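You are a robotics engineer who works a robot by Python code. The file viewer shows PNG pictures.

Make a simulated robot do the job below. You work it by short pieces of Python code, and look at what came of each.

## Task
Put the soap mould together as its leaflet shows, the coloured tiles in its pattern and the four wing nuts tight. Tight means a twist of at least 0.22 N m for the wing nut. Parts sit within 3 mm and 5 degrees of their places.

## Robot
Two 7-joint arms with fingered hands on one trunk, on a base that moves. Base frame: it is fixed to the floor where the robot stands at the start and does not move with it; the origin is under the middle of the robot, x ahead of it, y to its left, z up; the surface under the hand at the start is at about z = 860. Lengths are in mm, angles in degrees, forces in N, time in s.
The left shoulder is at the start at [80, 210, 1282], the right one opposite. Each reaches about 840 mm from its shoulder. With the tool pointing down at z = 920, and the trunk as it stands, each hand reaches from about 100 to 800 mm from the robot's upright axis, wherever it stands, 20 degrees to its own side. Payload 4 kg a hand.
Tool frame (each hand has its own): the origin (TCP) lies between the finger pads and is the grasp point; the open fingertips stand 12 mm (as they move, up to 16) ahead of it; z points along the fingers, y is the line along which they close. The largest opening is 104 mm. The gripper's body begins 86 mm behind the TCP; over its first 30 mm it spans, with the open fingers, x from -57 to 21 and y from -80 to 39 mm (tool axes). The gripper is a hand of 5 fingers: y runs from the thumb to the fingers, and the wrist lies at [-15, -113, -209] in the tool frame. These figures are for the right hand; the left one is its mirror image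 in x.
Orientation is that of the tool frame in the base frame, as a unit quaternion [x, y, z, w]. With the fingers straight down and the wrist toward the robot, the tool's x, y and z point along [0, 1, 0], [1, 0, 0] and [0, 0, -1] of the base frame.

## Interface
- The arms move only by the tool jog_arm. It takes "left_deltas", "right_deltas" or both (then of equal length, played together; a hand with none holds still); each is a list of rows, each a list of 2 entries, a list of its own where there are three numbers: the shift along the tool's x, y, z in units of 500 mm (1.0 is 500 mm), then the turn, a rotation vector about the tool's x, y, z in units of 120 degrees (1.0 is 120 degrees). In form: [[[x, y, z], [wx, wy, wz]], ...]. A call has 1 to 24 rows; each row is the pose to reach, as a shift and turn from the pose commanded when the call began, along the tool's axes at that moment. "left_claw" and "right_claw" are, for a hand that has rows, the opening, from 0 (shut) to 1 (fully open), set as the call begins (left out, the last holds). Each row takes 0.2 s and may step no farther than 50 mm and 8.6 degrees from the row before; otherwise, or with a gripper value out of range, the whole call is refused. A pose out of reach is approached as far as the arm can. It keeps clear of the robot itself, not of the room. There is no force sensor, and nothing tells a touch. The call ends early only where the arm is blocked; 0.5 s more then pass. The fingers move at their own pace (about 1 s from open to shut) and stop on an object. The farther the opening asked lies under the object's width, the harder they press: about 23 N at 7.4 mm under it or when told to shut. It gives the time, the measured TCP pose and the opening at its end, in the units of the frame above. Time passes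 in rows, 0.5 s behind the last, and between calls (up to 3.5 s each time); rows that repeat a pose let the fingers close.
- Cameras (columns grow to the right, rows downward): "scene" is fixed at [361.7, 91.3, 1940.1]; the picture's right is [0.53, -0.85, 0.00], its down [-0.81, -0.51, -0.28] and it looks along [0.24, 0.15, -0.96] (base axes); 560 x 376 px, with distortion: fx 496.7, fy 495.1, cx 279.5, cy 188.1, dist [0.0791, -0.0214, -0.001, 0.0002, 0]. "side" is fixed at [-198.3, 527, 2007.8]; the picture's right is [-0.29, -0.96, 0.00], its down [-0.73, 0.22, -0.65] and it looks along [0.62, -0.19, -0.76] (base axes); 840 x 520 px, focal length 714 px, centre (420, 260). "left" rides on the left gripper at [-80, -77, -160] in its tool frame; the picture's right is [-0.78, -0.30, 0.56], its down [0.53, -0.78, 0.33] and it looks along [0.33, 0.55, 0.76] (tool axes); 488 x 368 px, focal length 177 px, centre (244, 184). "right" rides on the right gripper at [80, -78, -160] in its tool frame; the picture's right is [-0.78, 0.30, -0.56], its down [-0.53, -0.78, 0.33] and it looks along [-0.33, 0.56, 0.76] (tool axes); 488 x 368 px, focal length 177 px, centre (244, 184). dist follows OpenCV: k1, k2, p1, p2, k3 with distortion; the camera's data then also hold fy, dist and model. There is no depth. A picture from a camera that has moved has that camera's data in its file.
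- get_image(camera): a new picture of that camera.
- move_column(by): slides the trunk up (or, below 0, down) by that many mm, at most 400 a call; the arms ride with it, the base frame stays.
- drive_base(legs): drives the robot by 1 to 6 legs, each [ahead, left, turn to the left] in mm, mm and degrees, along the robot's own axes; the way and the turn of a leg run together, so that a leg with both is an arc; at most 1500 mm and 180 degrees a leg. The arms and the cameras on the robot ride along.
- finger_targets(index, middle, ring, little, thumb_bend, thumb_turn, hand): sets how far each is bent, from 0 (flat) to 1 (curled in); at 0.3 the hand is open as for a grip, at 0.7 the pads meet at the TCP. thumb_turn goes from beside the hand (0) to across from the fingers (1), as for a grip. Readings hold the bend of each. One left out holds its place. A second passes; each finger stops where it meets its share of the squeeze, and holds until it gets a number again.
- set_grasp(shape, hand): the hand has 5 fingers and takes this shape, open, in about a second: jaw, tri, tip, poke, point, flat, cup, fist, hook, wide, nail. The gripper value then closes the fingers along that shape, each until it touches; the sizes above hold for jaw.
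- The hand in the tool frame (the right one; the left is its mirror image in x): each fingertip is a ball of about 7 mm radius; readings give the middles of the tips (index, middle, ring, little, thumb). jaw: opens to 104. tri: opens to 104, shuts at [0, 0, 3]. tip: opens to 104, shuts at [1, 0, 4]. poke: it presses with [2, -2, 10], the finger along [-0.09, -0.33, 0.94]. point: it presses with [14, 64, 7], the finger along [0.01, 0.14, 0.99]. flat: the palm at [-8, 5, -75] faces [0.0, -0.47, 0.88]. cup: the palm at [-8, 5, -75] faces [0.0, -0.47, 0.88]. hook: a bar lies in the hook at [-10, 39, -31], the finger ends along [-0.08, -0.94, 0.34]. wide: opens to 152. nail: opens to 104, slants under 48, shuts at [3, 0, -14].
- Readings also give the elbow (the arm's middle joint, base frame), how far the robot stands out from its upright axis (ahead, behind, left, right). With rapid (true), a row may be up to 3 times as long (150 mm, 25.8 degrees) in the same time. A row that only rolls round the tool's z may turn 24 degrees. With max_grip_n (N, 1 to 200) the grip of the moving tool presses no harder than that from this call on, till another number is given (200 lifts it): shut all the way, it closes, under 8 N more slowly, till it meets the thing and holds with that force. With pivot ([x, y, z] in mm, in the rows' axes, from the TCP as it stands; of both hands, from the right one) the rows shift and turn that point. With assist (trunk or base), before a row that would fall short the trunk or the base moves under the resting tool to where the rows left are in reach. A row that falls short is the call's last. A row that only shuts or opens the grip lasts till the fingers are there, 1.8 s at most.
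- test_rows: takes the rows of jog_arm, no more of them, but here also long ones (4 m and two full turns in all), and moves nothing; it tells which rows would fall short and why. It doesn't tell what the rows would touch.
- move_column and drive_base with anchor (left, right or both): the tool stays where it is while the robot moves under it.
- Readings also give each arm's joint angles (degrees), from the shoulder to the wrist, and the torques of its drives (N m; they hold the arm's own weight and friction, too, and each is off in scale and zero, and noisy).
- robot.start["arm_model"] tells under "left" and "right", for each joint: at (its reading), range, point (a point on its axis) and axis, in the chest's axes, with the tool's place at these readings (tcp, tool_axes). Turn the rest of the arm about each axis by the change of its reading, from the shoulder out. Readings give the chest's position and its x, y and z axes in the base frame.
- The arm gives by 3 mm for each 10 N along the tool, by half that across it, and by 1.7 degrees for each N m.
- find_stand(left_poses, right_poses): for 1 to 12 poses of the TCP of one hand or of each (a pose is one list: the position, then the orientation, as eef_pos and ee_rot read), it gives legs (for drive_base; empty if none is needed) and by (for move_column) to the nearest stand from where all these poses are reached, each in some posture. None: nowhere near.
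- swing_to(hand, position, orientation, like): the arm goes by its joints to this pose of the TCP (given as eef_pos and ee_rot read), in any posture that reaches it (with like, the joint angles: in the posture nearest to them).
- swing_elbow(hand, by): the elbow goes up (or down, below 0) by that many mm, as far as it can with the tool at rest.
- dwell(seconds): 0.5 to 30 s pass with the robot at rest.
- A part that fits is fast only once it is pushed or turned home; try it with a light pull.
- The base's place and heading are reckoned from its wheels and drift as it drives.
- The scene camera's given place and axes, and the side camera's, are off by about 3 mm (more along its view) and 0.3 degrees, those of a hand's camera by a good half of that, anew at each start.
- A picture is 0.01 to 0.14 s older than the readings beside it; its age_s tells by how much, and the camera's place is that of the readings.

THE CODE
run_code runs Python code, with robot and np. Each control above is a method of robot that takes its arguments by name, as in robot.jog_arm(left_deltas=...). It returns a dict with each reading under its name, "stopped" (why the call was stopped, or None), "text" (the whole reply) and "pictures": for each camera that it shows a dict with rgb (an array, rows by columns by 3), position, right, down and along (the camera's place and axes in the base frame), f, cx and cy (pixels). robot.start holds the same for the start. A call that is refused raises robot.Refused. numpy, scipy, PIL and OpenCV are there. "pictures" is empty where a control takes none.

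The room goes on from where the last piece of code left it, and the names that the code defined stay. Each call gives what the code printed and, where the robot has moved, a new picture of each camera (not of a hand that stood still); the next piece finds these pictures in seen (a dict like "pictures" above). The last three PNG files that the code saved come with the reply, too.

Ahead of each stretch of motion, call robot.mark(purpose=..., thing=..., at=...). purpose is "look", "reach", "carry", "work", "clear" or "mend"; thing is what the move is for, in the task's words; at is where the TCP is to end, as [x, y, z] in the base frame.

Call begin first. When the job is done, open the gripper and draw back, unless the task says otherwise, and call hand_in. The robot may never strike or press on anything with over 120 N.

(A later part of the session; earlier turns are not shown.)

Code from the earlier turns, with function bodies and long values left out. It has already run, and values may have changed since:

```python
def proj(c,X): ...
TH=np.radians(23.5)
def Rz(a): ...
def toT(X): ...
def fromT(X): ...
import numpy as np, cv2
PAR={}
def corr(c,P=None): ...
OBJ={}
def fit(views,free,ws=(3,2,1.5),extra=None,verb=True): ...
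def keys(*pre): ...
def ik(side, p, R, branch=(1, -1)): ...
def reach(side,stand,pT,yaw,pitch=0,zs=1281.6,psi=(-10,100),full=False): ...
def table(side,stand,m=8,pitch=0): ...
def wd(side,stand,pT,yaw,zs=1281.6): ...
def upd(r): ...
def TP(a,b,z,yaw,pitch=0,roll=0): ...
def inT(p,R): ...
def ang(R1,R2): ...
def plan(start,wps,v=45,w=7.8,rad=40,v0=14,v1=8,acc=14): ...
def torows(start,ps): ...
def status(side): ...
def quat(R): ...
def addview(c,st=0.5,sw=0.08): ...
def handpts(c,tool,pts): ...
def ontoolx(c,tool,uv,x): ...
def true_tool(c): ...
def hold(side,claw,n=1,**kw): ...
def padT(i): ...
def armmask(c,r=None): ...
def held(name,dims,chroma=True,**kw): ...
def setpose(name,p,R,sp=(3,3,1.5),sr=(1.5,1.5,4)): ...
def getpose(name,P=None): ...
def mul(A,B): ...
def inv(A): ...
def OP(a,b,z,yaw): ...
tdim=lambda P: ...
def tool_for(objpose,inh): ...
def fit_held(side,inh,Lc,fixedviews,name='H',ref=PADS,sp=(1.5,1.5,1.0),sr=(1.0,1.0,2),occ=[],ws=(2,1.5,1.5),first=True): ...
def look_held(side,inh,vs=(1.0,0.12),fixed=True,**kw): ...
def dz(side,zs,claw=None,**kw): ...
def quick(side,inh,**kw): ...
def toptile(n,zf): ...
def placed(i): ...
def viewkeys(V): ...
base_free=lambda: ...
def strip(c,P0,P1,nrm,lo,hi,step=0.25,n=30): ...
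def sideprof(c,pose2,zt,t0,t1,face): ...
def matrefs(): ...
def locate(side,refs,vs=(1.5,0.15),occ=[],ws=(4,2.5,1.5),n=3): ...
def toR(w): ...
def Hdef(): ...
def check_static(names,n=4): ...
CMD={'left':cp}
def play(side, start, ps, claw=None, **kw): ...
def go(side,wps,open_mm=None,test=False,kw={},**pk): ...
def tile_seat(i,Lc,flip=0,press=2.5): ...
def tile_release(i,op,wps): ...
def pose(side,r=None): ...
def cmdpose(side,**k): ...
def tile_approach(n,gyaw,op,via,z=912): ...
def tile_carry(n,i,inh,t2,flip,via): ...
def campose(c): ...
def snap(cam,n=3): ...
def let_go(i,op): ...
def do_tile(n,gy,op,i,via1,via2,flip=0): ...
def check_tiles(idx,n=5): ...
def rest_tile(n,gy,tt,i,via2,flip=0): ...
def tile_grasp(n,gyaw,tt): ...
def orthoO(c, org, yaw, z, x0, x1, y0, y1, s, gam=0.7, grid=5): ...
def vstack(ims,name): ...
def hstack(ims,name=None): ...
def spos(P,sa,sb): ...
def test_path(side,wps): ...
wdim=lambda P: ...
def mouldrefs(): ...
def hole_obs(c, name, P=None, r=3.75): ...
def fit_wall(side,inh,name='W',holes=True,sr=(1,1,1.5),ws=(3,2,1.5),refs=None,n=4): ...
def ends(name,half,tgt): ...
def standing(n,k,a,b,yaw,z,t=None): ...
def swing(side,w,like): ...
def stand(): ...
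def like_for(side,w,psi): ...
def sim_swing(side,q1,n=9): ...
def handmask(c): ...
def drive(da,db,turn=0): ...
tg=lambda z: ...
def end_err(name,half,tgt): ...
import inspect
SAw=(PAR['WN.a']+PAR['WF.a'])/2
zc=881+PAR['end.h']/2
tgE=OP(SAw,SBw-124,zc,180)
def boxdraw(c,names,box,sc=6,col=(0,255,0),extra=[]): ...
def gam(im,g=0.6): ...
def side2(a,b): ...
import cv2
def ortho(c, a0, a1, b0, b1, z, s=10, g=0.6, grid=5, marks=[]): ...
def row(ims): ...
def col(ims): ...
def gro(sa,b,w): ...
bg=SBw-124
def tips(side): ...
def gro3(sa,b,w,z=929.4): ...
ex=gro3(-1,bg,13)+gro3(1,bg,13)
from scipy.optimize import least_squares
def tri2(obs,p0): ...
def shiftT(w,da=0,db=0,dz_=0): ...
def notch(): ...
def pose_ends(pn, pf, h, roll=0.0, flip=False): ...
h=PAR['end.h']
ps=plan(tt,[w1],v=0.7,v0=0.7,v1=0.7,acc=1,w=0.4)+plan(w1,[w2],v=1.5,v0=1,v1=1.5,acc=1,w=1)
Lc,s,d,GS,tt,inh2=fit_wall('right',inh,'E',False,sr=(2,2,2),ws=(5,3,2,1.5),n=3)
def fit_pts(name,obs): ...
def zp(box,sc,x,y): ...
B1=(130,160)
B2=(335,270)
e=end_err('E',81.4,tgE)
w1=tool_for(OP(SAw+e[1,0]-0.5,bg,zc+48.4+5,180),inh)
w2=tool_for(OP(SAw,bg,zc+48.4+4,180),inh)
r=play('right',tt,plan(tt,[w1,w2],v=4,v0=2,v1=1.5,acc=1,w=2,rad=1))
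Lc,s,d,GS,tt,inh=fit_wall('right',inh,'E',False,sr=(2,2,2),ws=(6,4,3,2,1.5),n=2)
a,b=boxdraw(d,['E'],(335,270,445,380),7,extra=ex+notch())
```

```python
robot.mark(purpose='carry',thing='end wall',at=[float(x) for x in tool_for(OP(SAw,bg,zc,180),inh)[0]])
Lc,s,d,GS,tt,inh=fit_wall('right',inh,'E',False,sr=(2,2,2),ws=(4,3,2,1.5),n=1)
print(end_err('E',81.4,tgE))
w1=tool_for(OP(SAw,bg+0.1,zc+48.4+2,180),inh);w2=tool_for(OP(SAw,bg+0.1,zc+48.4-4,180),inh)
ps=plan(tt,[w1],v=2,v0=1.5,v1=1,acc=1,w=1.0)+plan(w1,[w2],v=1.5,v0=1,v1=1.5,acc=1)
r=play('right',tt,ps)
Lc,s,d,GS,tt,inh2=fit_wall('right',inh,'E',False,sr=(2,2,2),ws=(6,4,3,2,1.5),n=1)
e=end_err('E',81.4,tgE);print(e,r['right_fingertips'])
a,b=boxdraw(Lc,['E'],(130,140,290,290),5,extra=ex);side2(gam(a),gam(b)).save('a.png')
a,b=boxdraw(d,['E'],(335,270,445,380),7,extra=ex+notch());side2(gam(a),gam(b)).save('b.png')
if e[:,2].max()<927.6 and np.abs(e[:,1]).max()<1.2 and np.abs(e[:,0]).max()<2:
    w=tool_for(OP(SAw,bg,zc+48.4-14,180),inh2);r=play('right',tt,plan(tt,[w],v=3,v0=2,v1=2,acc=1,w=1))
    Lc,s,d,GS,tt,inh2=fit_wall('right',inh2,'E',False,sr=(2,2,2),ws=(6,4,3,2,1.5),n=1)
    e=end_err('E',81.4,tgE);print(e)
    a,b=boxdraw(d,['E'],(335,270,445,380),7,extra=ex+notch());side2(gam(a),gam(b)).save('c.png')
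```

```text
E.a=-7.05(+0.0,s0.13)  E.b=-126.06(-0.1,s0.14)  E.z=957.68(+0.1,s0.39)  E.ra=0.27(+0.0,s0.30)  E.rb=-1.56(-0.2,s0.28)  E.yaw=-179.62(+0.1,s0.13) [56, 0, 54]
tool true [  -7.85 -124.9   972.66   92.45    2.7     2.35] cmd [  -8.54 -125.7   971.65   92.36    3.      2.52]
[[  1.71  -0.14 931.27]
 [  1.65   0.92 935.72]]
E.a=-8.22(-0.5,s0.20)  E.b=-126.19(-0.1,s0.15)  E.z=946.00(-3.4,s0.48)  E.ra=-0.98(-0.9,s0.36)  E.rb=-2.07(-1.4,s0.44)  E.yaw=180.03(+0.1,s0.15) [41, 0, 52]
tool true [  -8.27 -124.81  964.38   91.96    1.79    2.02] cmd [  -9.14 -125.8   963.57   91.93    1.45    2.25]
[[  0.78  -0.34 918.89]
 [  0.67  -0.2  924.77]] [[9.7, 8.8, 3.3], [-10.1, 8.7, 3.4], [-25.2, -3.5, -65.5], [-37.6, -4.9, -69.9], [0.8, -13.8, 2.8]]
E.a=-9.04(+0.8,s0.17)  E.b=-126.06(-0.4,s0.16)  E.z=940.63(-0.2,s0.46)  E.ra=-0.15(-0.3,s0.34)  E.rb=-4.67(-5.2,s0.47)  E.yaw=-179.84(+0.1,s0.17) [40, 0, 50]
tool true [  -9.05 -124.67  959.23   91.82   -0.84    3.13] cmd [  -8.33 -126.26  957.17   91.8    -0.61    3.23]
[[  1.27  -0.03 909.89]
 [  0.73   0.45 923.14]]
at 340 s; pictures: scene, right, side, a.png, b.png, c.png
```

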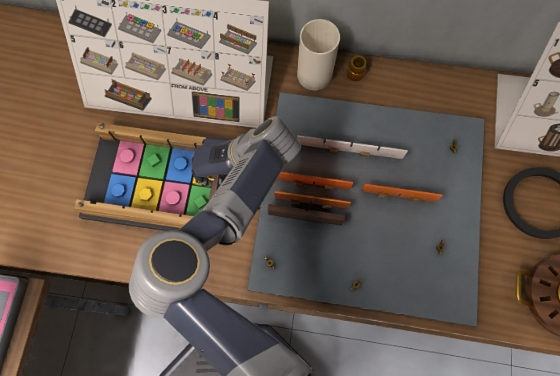

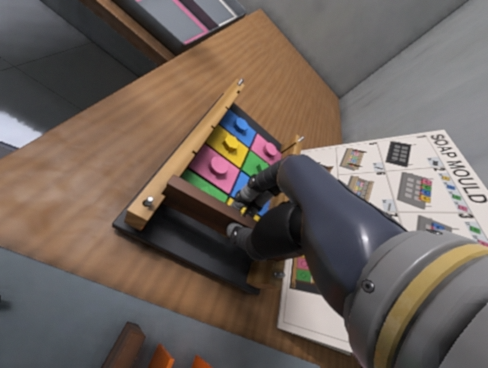

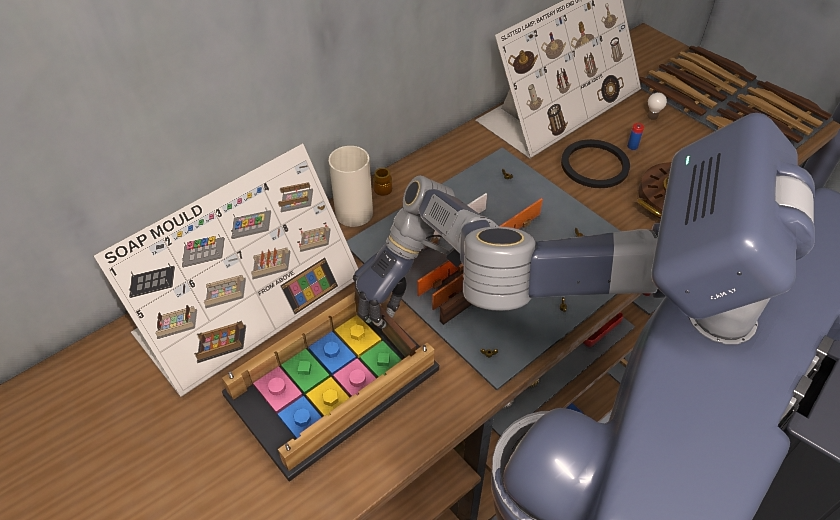

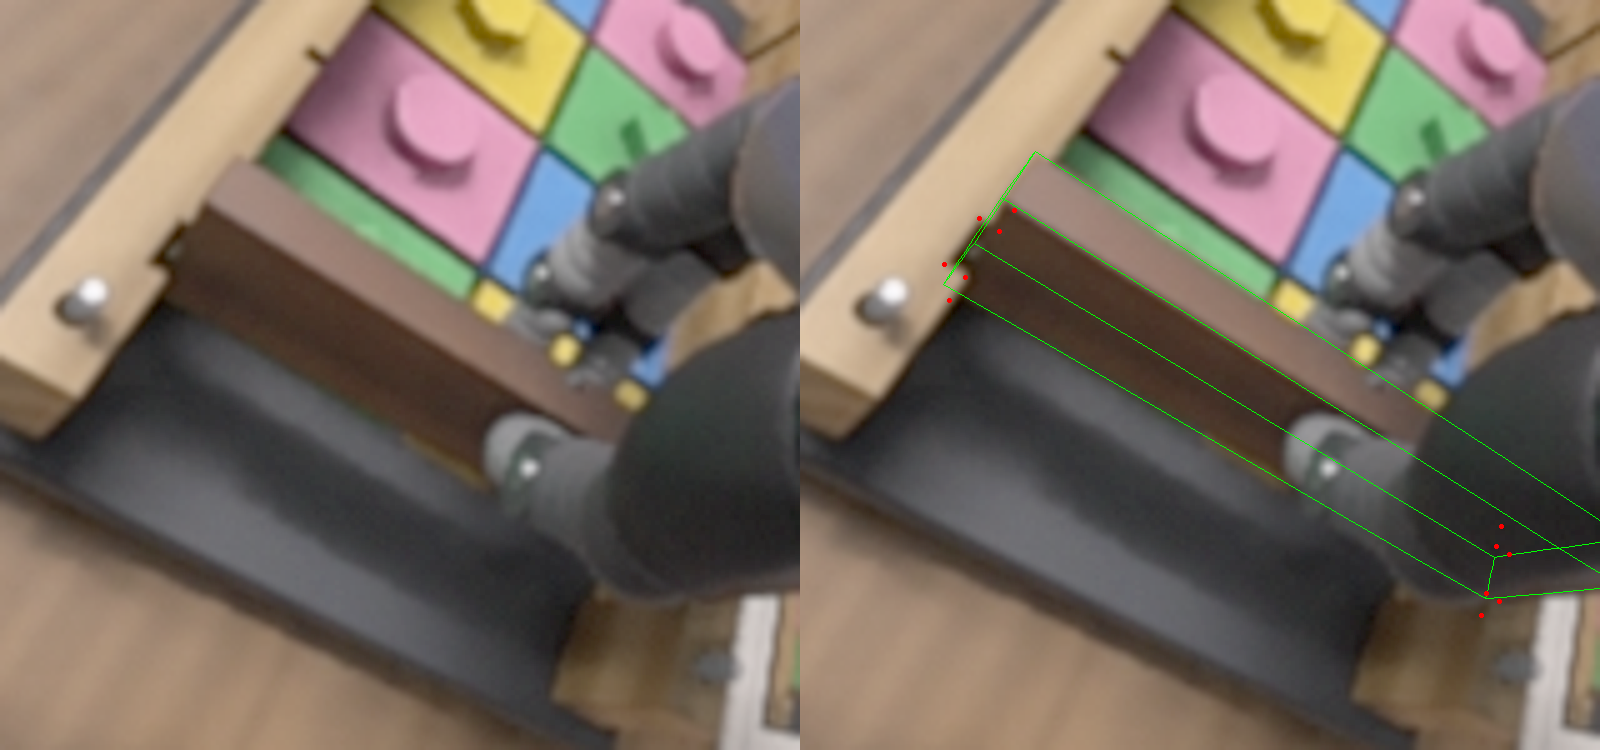

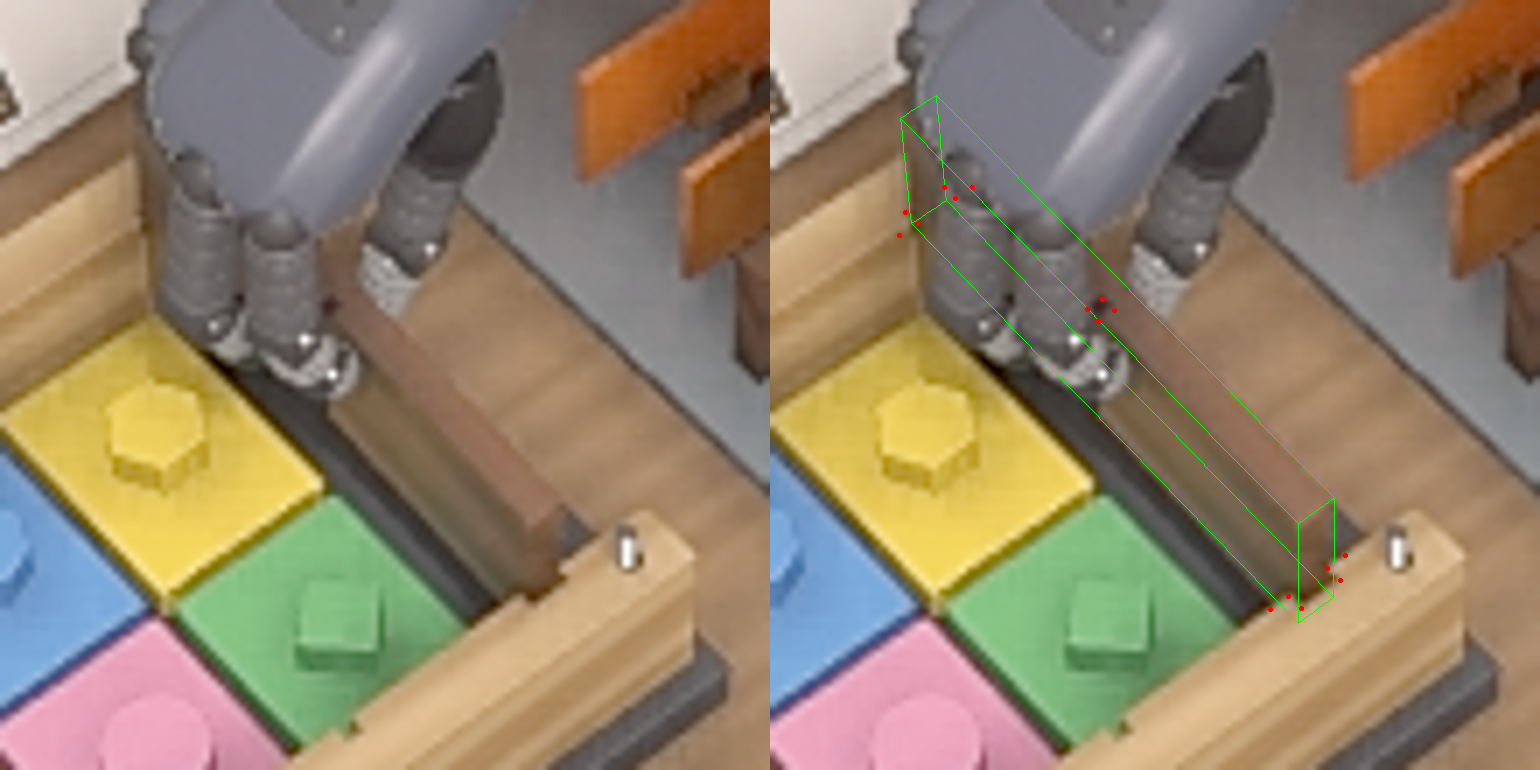

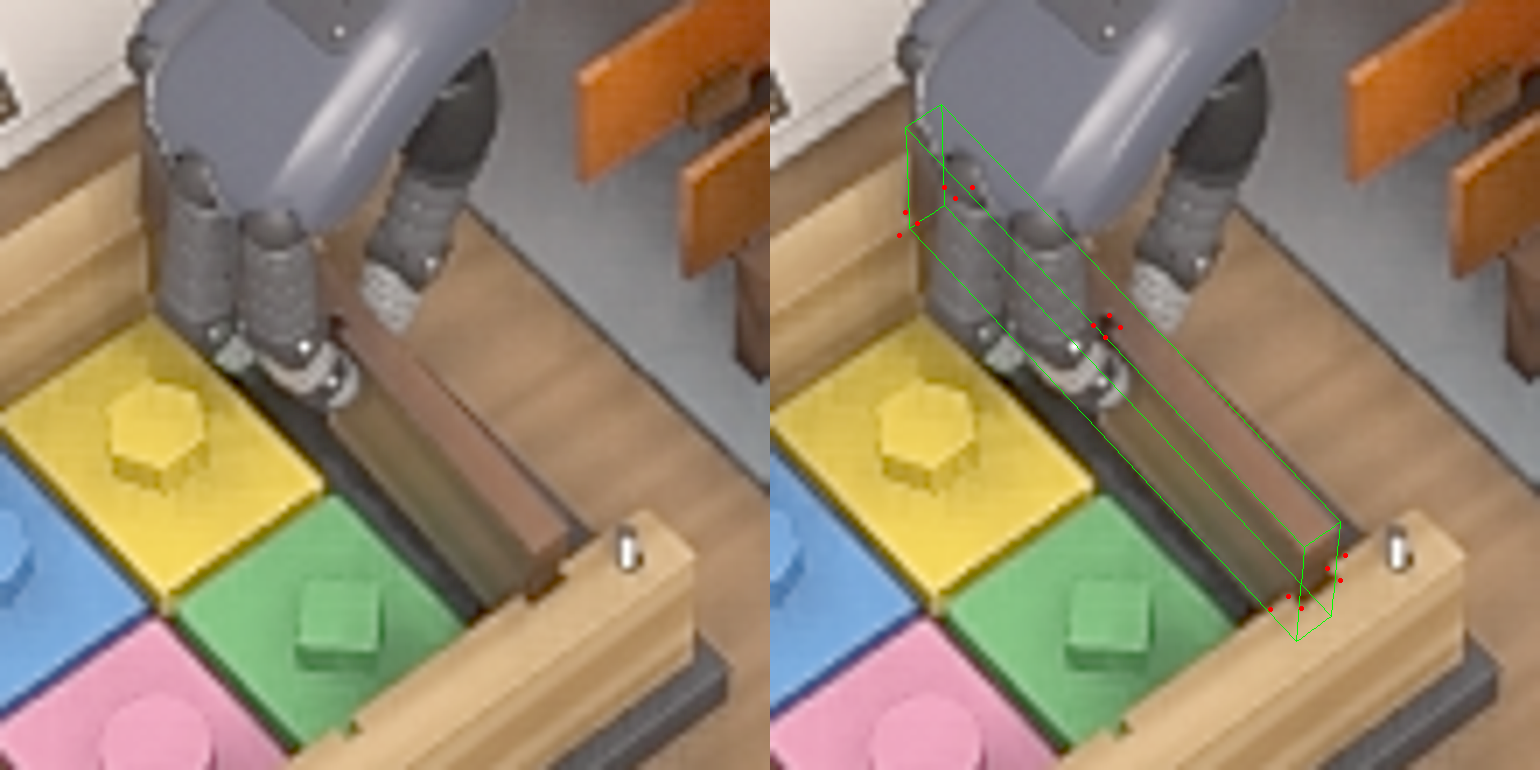

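```python
Lc,s,d,GS,tt,inh3=fit_wall('right',inh2,'E',False,sr=(2,2,2),ws=(3,2,1.5),n=4)
print(end_err('E',81.4,tgE),inh3[0],inh[0])
a,b=boxdraw(Lc,['E'],(140,160,210,220),11,extra=ex);side2(gam(a,0.8),gam(b,0.8)).save('a.png')
a,b=boxdraw(d,['E'],(340,275,390,330),15,extra=ex+notch());side2(gam(a,0.7),gam(b,0.7)).save('b.png')
a,b=boxdraw(Lc,['E'],(230,225,300,295),11,extra=ex);side2(gam(a,0.5),gam(b,0.5)).save('c.png')
```

```text
E.a=-8.87(+0.3,s0.17)  E.b=-125.81(-0.0,s0.15)  E.z=940.46(+0.3,s0.47)  E.ra=-0.61(-0.5,s0.33)  E.rb=-5.44(-0.8,s0.49)  E.yaw=-179.65(+0.2,s0.17) [38, 0, 49]
tool true [  -9.16 -124.38  958.78   91.79   -0.86    3.14] cmd [  -8.33 -126.26  957.17   91.8    -0.61    3.23]
[[  1.86  -0.28 908.66]
 [  1.13   0.81 924.09]] [-0.49 -2.45 18.21] [-0.02 -1.77 14.94]
at 343 s; pictures: a.png, b.png, c.png
```

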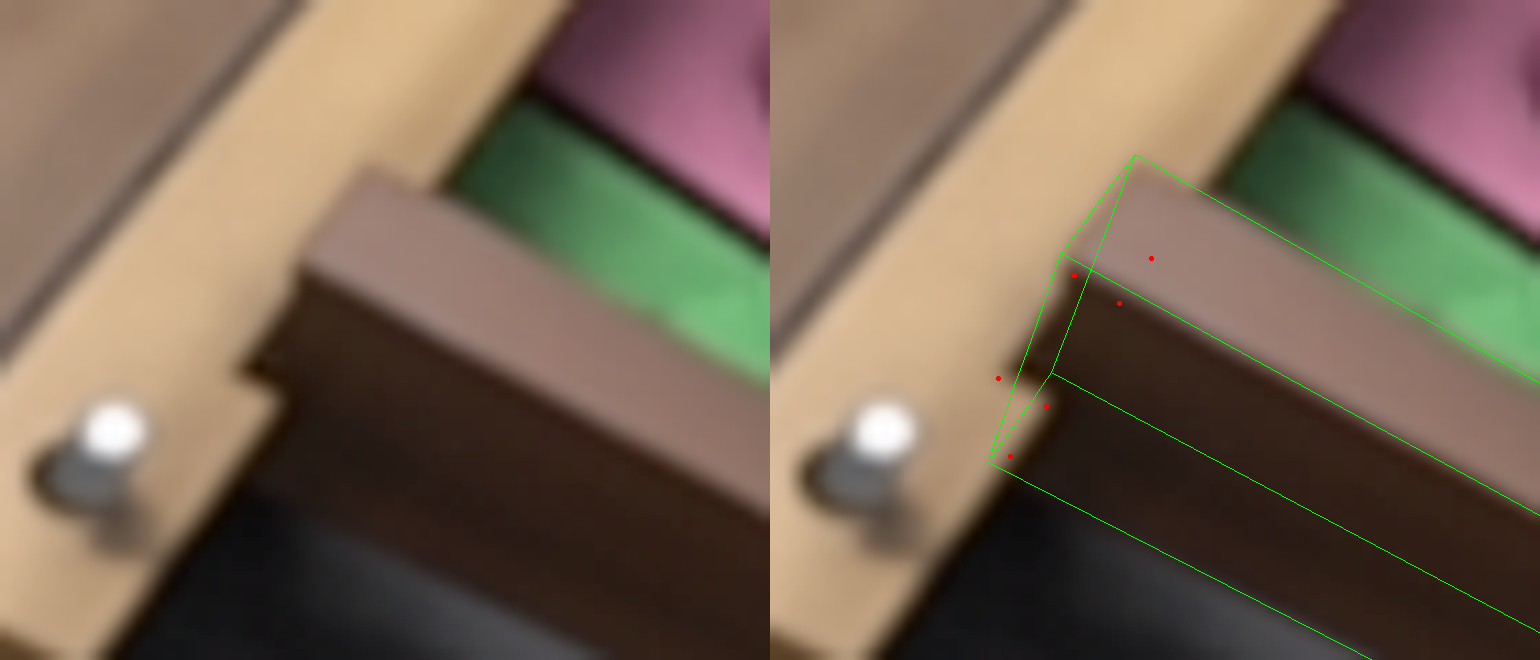

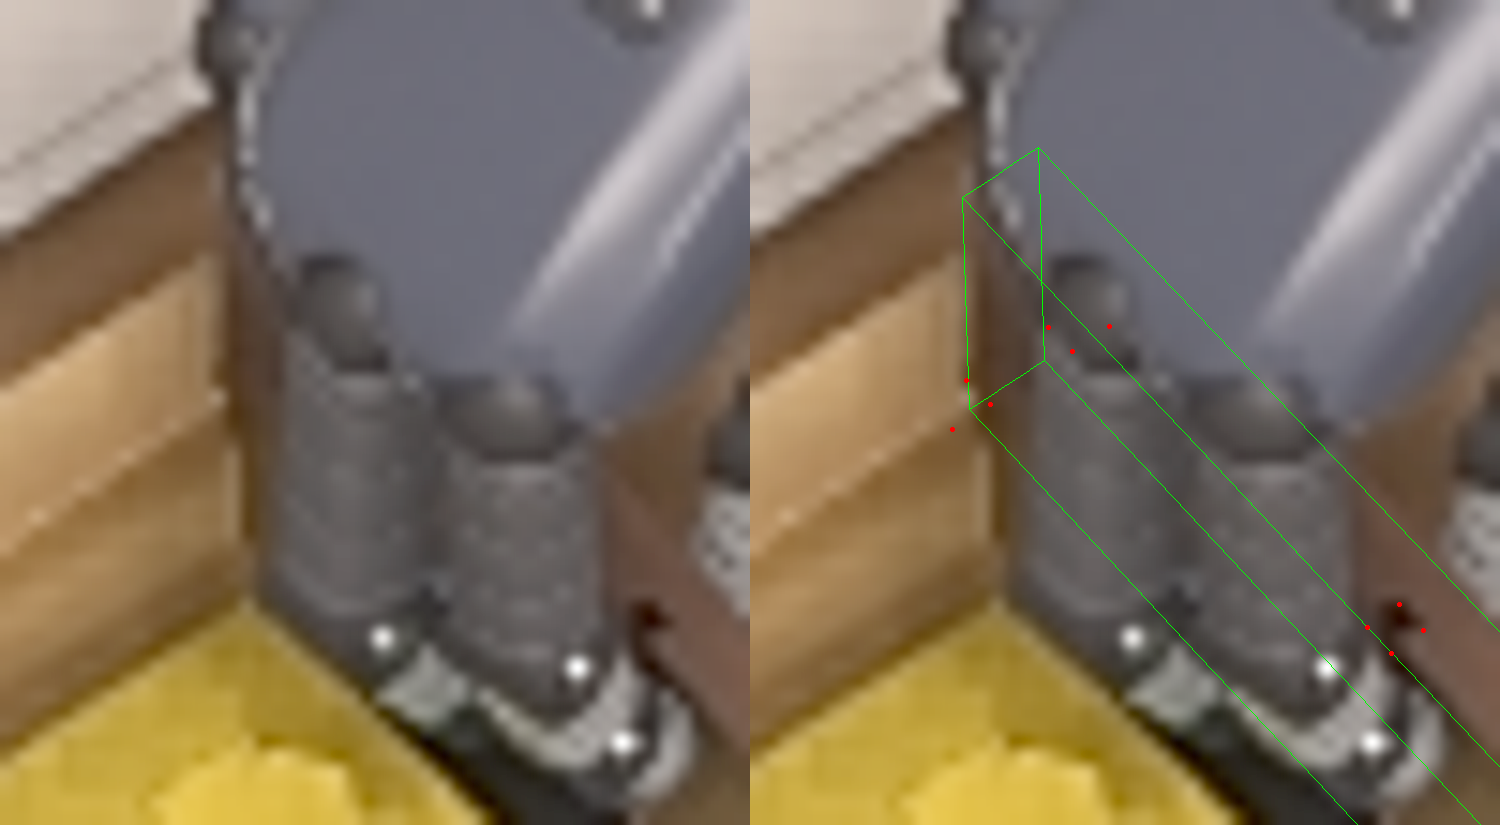

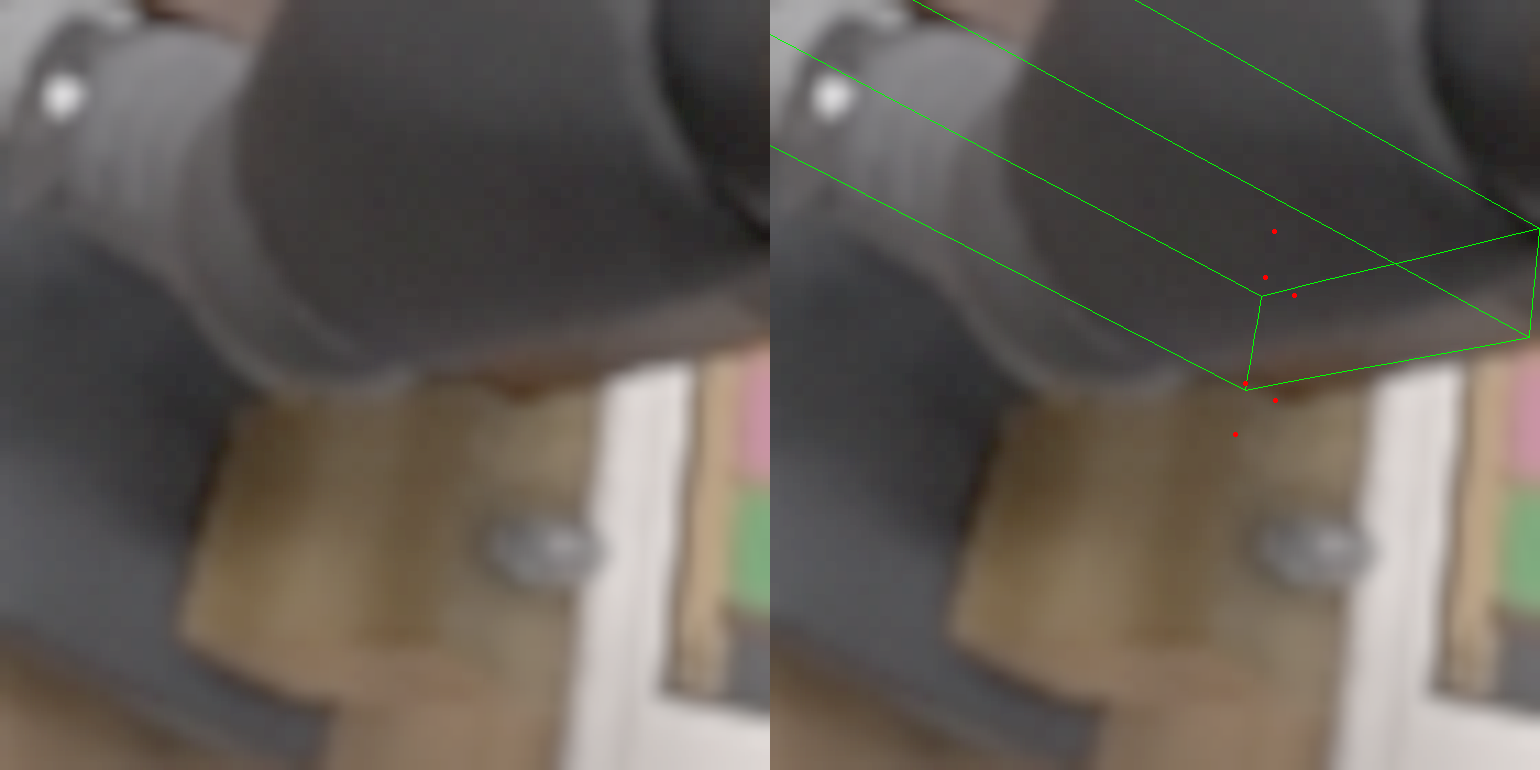

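```python
src=inspect.getsource(fit_wall).replace("refs=None,n=4):","refs=None,n=4,sp=(1.5,1.5,1.5)):").replace(";sp=(1.5,1.5,1.5)\n","\n")
exec(src)
inh3=(np.array([-0.3,-2.0,15.0]),inh3[1])
Lc,s,d,GS,tt,inh3=fit_wall('right',inh3,'E',False,sr=(2,2,2),ws=(3,2,1.5),n=2,sp=(1.5,1.5,0.15))
e=end_err('E',81.4,tgE);print(e,inh3[0])
w1=shiftT(tt,-2.5,-0.4,0)
inh4=inh3
o1=mul(w1,inh4);setpose('E',*o1,sp=(1,1,1),sr=(1,1,1));e1_=end_err('E',81.4,tgE)
w2=tool_for(pose_ends([SAw-81.4+e1_[0,0],bg+e1_[0,1],e1_[0,2]],[SAw+81.4+e1_[1,0]+0.3,bg,e1_[1,2]-6],h),inh4)
print(inT(*tt),inT(*w1),inT(*w2))
r=play('right',tt,plan(tt,[w1],v=1,v0=1,v1=1,acc=1,w=1)+plan(w1,[w2],v=1,v0=1,v1=1,acc=1,w=0.8))
Lc,s,d,GS,tt,inh3=fit_wall('right',inh3,'E',False,sr=(2,3,2),ws=(6,4,3,2,1.5),n=2,sp=(1.5,1.5,0.15))
e=end_err('E',81.4,tgE);print(e,r['right_fingertips'])
a,b=boxdraw(Lc,['E'],(130,140,290,290),5,extra=ex);side2(gam(a),gam(b)).save('a.png')
a,b=boxdraw(d,['E'],(335,270,445,380),7,extra=ex+notch());side2(gam(a),gam(b)).save('b.png')
```

```text
E.a=-4.85(+2.0,s0.15)  E.b=-125.90(-0.5,s0.13)  E.z=943.18(-0.1,s0.14)  E.ra=0.07(+0.7,s0.32)  E.rb=-9.97(-4.3,s0.31)  E.yaw=-179.72(+0.0,s0.12) [41, 0, 42]
tool true [  -7.06 -124.15  958.49   91.7    -0.65    3.1 ] cmd [  -8.33 -126.26  957.17   91.8    -0.61    3.23]
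[[  8.64   0.07 905.26]
 [  6.18   0.85 933.45]] [-2.3  -2.64 15.16]
[  -7.06 -124.15  958.49   91.7    -0.65    3.1 ] [  -9.56 -124.55  958.49   91.7    -0.65    3.1 ] [  -7.96 -124.74  955.69   91.42   -2.74    3.08]
E.a=-6.13(+0.3,s0.14)  E.b=-127.36(+0.2,s0.14)  E.z=940.35(-0.0,s0.14)  E.ra=0.38(+0.4,s0.34)  E.rb=-10.77(-2.8,s0.34)  E.yaw=-179.45(+0.4,s0.14) [38, 0, 41]
tool true [  -8.09 -125.78  955.8    91.49   -2.65    3.01] cmd [  -9.23 -126.85  954.38   91.52   -2.71    3.2 ]
[[  7.9   -1.6  901.38]
 [  5.03  -0.13 931.8 ]] [[8.0, 9.4, 4.5], [-7.7, 8.3, 2.8], [-25.2, -3.5, -65.5], [-37.6, -4.9, -69.9], [-1.2, -14.2, 2.4]]
at 350 s; pictures: scene, right, side, a.png, b.png
```

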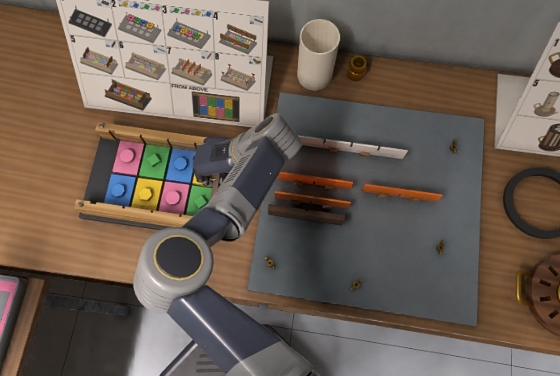

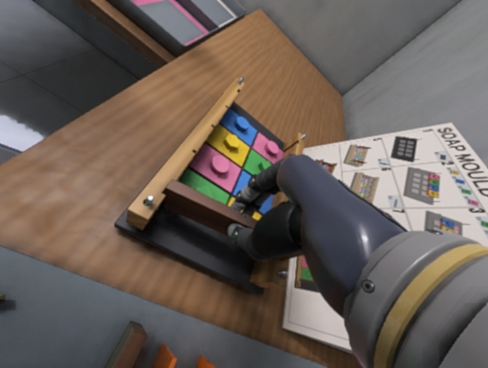

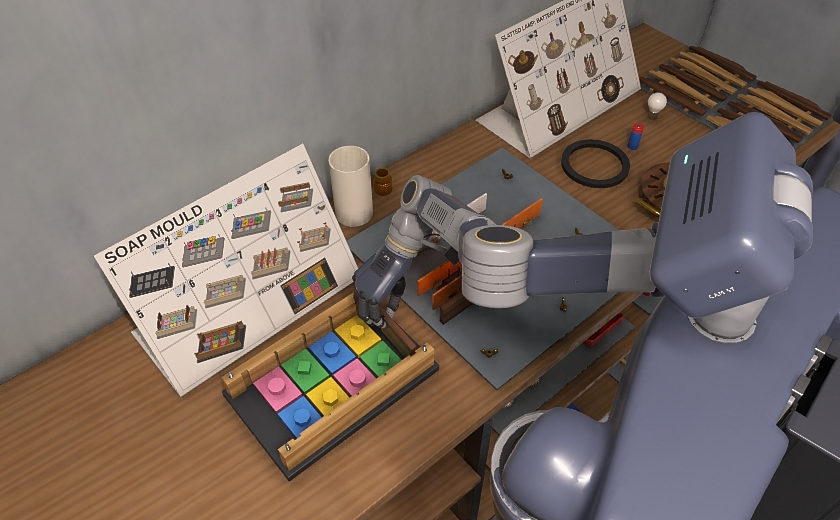

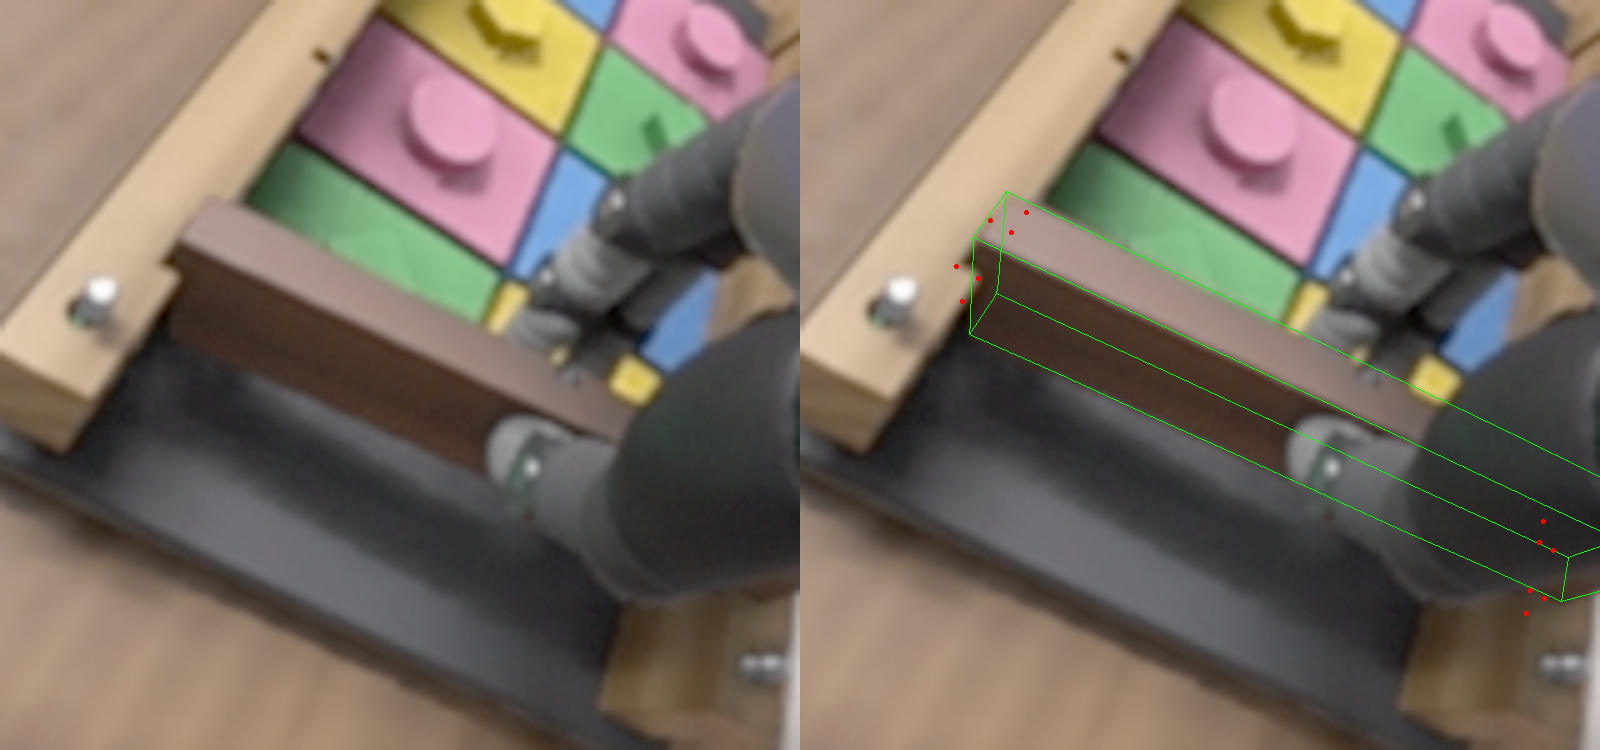

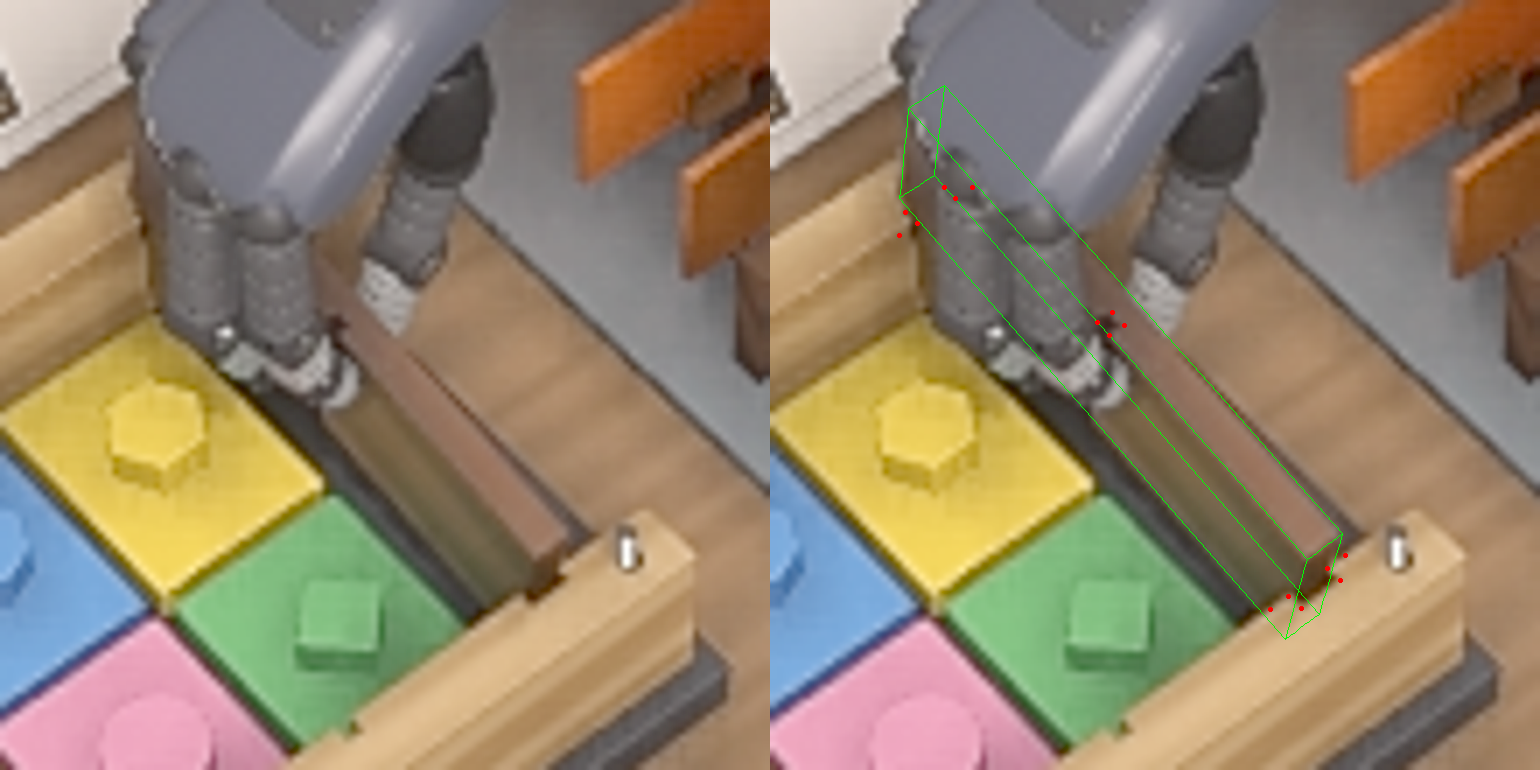

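```python
def groove_mask(c,rects,dil=2):
    cc=corr(c,PAR);m=np.zeros(c['rgb'].shape[:2],np.uint8)
    for a0,a1,b0,b1 in rects:
        u=proj(cc,fromT(np.array([[a0,b0,929.4],[a0,b1,929.4],[a1,b1,929.4],[a1,b0,929.4]])))
        cv2.fillConvexPoly(m,np.round(np.clip(u,-2000,2000)*16).astype(np.int32),1,shift=4)
    if dil: m=cv2.dilate(m,cv2.getStructuringElement(cv2.MORPH_ELLIPSE,(2*dil+1,2*dil+1)))
    c['mask']=c['mask']|(m>0)
def cross_grooves(b,w): return [(SAw+sa*78,SAw+sa*83,b-w/2,b+w/2) for sa in(1,-1)]
def fit_part(side,inh,name,rects,sr=(2,2,2),sp=(1.5,1.5,0.3),ws=(3,2,1.5),n=2,refs=None,verb=True,cams=('scene','side'),occ=[]):
    Lc=snap(side,n);F=[snap(k,n) for k in cams];handmask(Lc);addview(Lc,1.5,0.15)
    for c_ in F: armmask(c_)
    refs=refs or mouldrefs()+matrefs()
    setpose(name,*mul(Lc['tool'],inh),sp=sp,sr=sr)
    fit([(Lc,refs,refs+[name]+occ)],keys(Lc['vid']+'.'),ws=(4,2.5,1.5),verb=False)
    setpose(name,*mul(true_tool(Lc),inh),sp=sp,sr=sr);p0={k:PAR[k] for k in keys(name+'.')}
    for c_ in [Lc]+F: groove_mask(c_,rects,2 if c_ is Lc else 1)
    V=[(Lc,refs+[name],refs+[name]+occ)]+[(c_,[name],refs+[name]+occ) for c_ in F];fr=keys(name+'.',Lc['vid']+'.')
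    sd,GS=fit(V,fr,ws=ws,verb=False);tt=true_tool(Lc)
    if verb:
        print('  '.join('%s=%.2f(%+.1f,s%.2f)'%(k,PAR[k],PAR[k]-p0[k],s_) for k,s_ in sd.items() if k in p0),[sum(len(a) for m,a in G.items() if m==name) for c_,G in GS])
        print('tool true',inT(*tt),'cmd',inT(*CMD[side]))
    return Lc,F,GS,tt,mul(inv(tt),getpose(name))
RG=cross_grooves(bg,13)
robot.mark(purpose='mend',thing='end wall',at=[float(x) for x in tool_for(OP(SAw,bg,zc+52,180),inh3)[0]])
Lc,F,GS,tt,inh=fit_part('right',inh3,'E',RG,ws=(5,3,2,1.5))
e=end_err('E',81.4,tgE);print(e,inh[0])
w1=tool_for(OP(SAw+e[1,0]+0.3,bg,zc+48.4+6,180),inh);w2=tool_for(OP(SAw,bg,zc+48.4+5,180),inh)
print(inT(*w1),inT(*w2))
r=play('right',tt,plan(tt,[w1,w2],v=4,v0=2,v1=1.5,acc=1,w=2,rad=1))
Lc,F,GS,tt,inh=fit_part('right',inh,'E',RG,sr=(2,3,3),ws=(6,4,3,2,1.5));d=F[1]
print(end_err('E',81.4,tgE),inh[0]);print(r['right_fingertips'])
a,b=boxdraw(Lc,['E'],(120,140,280,290),5,extra=ex);side2(gam(a,0.8),gam(b,0.8)).save('a.png')
a,b=boxdraw(d,['E'],(335,270,445,380),7,extra=ex+notch());side2(gam(a),gam(b)).save('b.png')
```

```text
E.a=-5.97(+0.2,s0.17)  E.b=-127.34(-0.0,s0.14)  E.z=940.14(-0.1,s0.26)  E.ra=0.23(-0.2,s0.34)  E.rb=-10.76(+0.0,s0.37)  E.yaw=-179.50(-0.1,s0.13) [34, 0, 38]
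tool true [  -8.14 -125.75  955.77   91.5    -2.64    3.01] cmd [  -9.23 -126.85  954.38   91.52   -2.71    3.2 ]
[[  8.05  -1.59 901.18]
 [  5.18  -0.24 931.57]] [-2.81 -2.49 15.41]
[  -1.79 -124.68  975.34   90.42  -13.24    2.9 ] [  -7.26 -124.68  974.34   90.42  -13.24    2.9 ]
E.a=-4.33(+3.4,s0.24)  E.b=-127.12(-0.9,s0.15)  E.z=956.36(-0.1,s0.27)  E.ra=-0.74(-0.9,s0.43)  E.rb=-7.56(-7.7,s0.44)  E.yaw=-182.32(-2.4,s0.15) [29, 0, 38]
tool true [  -6.92 -124.59  972.35   90.47  -13.4     3.05] cmd [  -8.36 -125.78  972.95   90.44  -13.3     3.08]
[[  7.7    2.13 921.63]
 [  6.15  -4.33 943.12]] [-6.2  -3.46 14.78]
[[8.9, 9.5, 4.8], [-8.7, 8.2, 3.3], [-25.2, -3.5, -65.5], [-37.6, -4.9, -69.9], [0.8, -12.6, 3.3]]
at 356 s; pictures: scene, right, side, a.png, b.png
```

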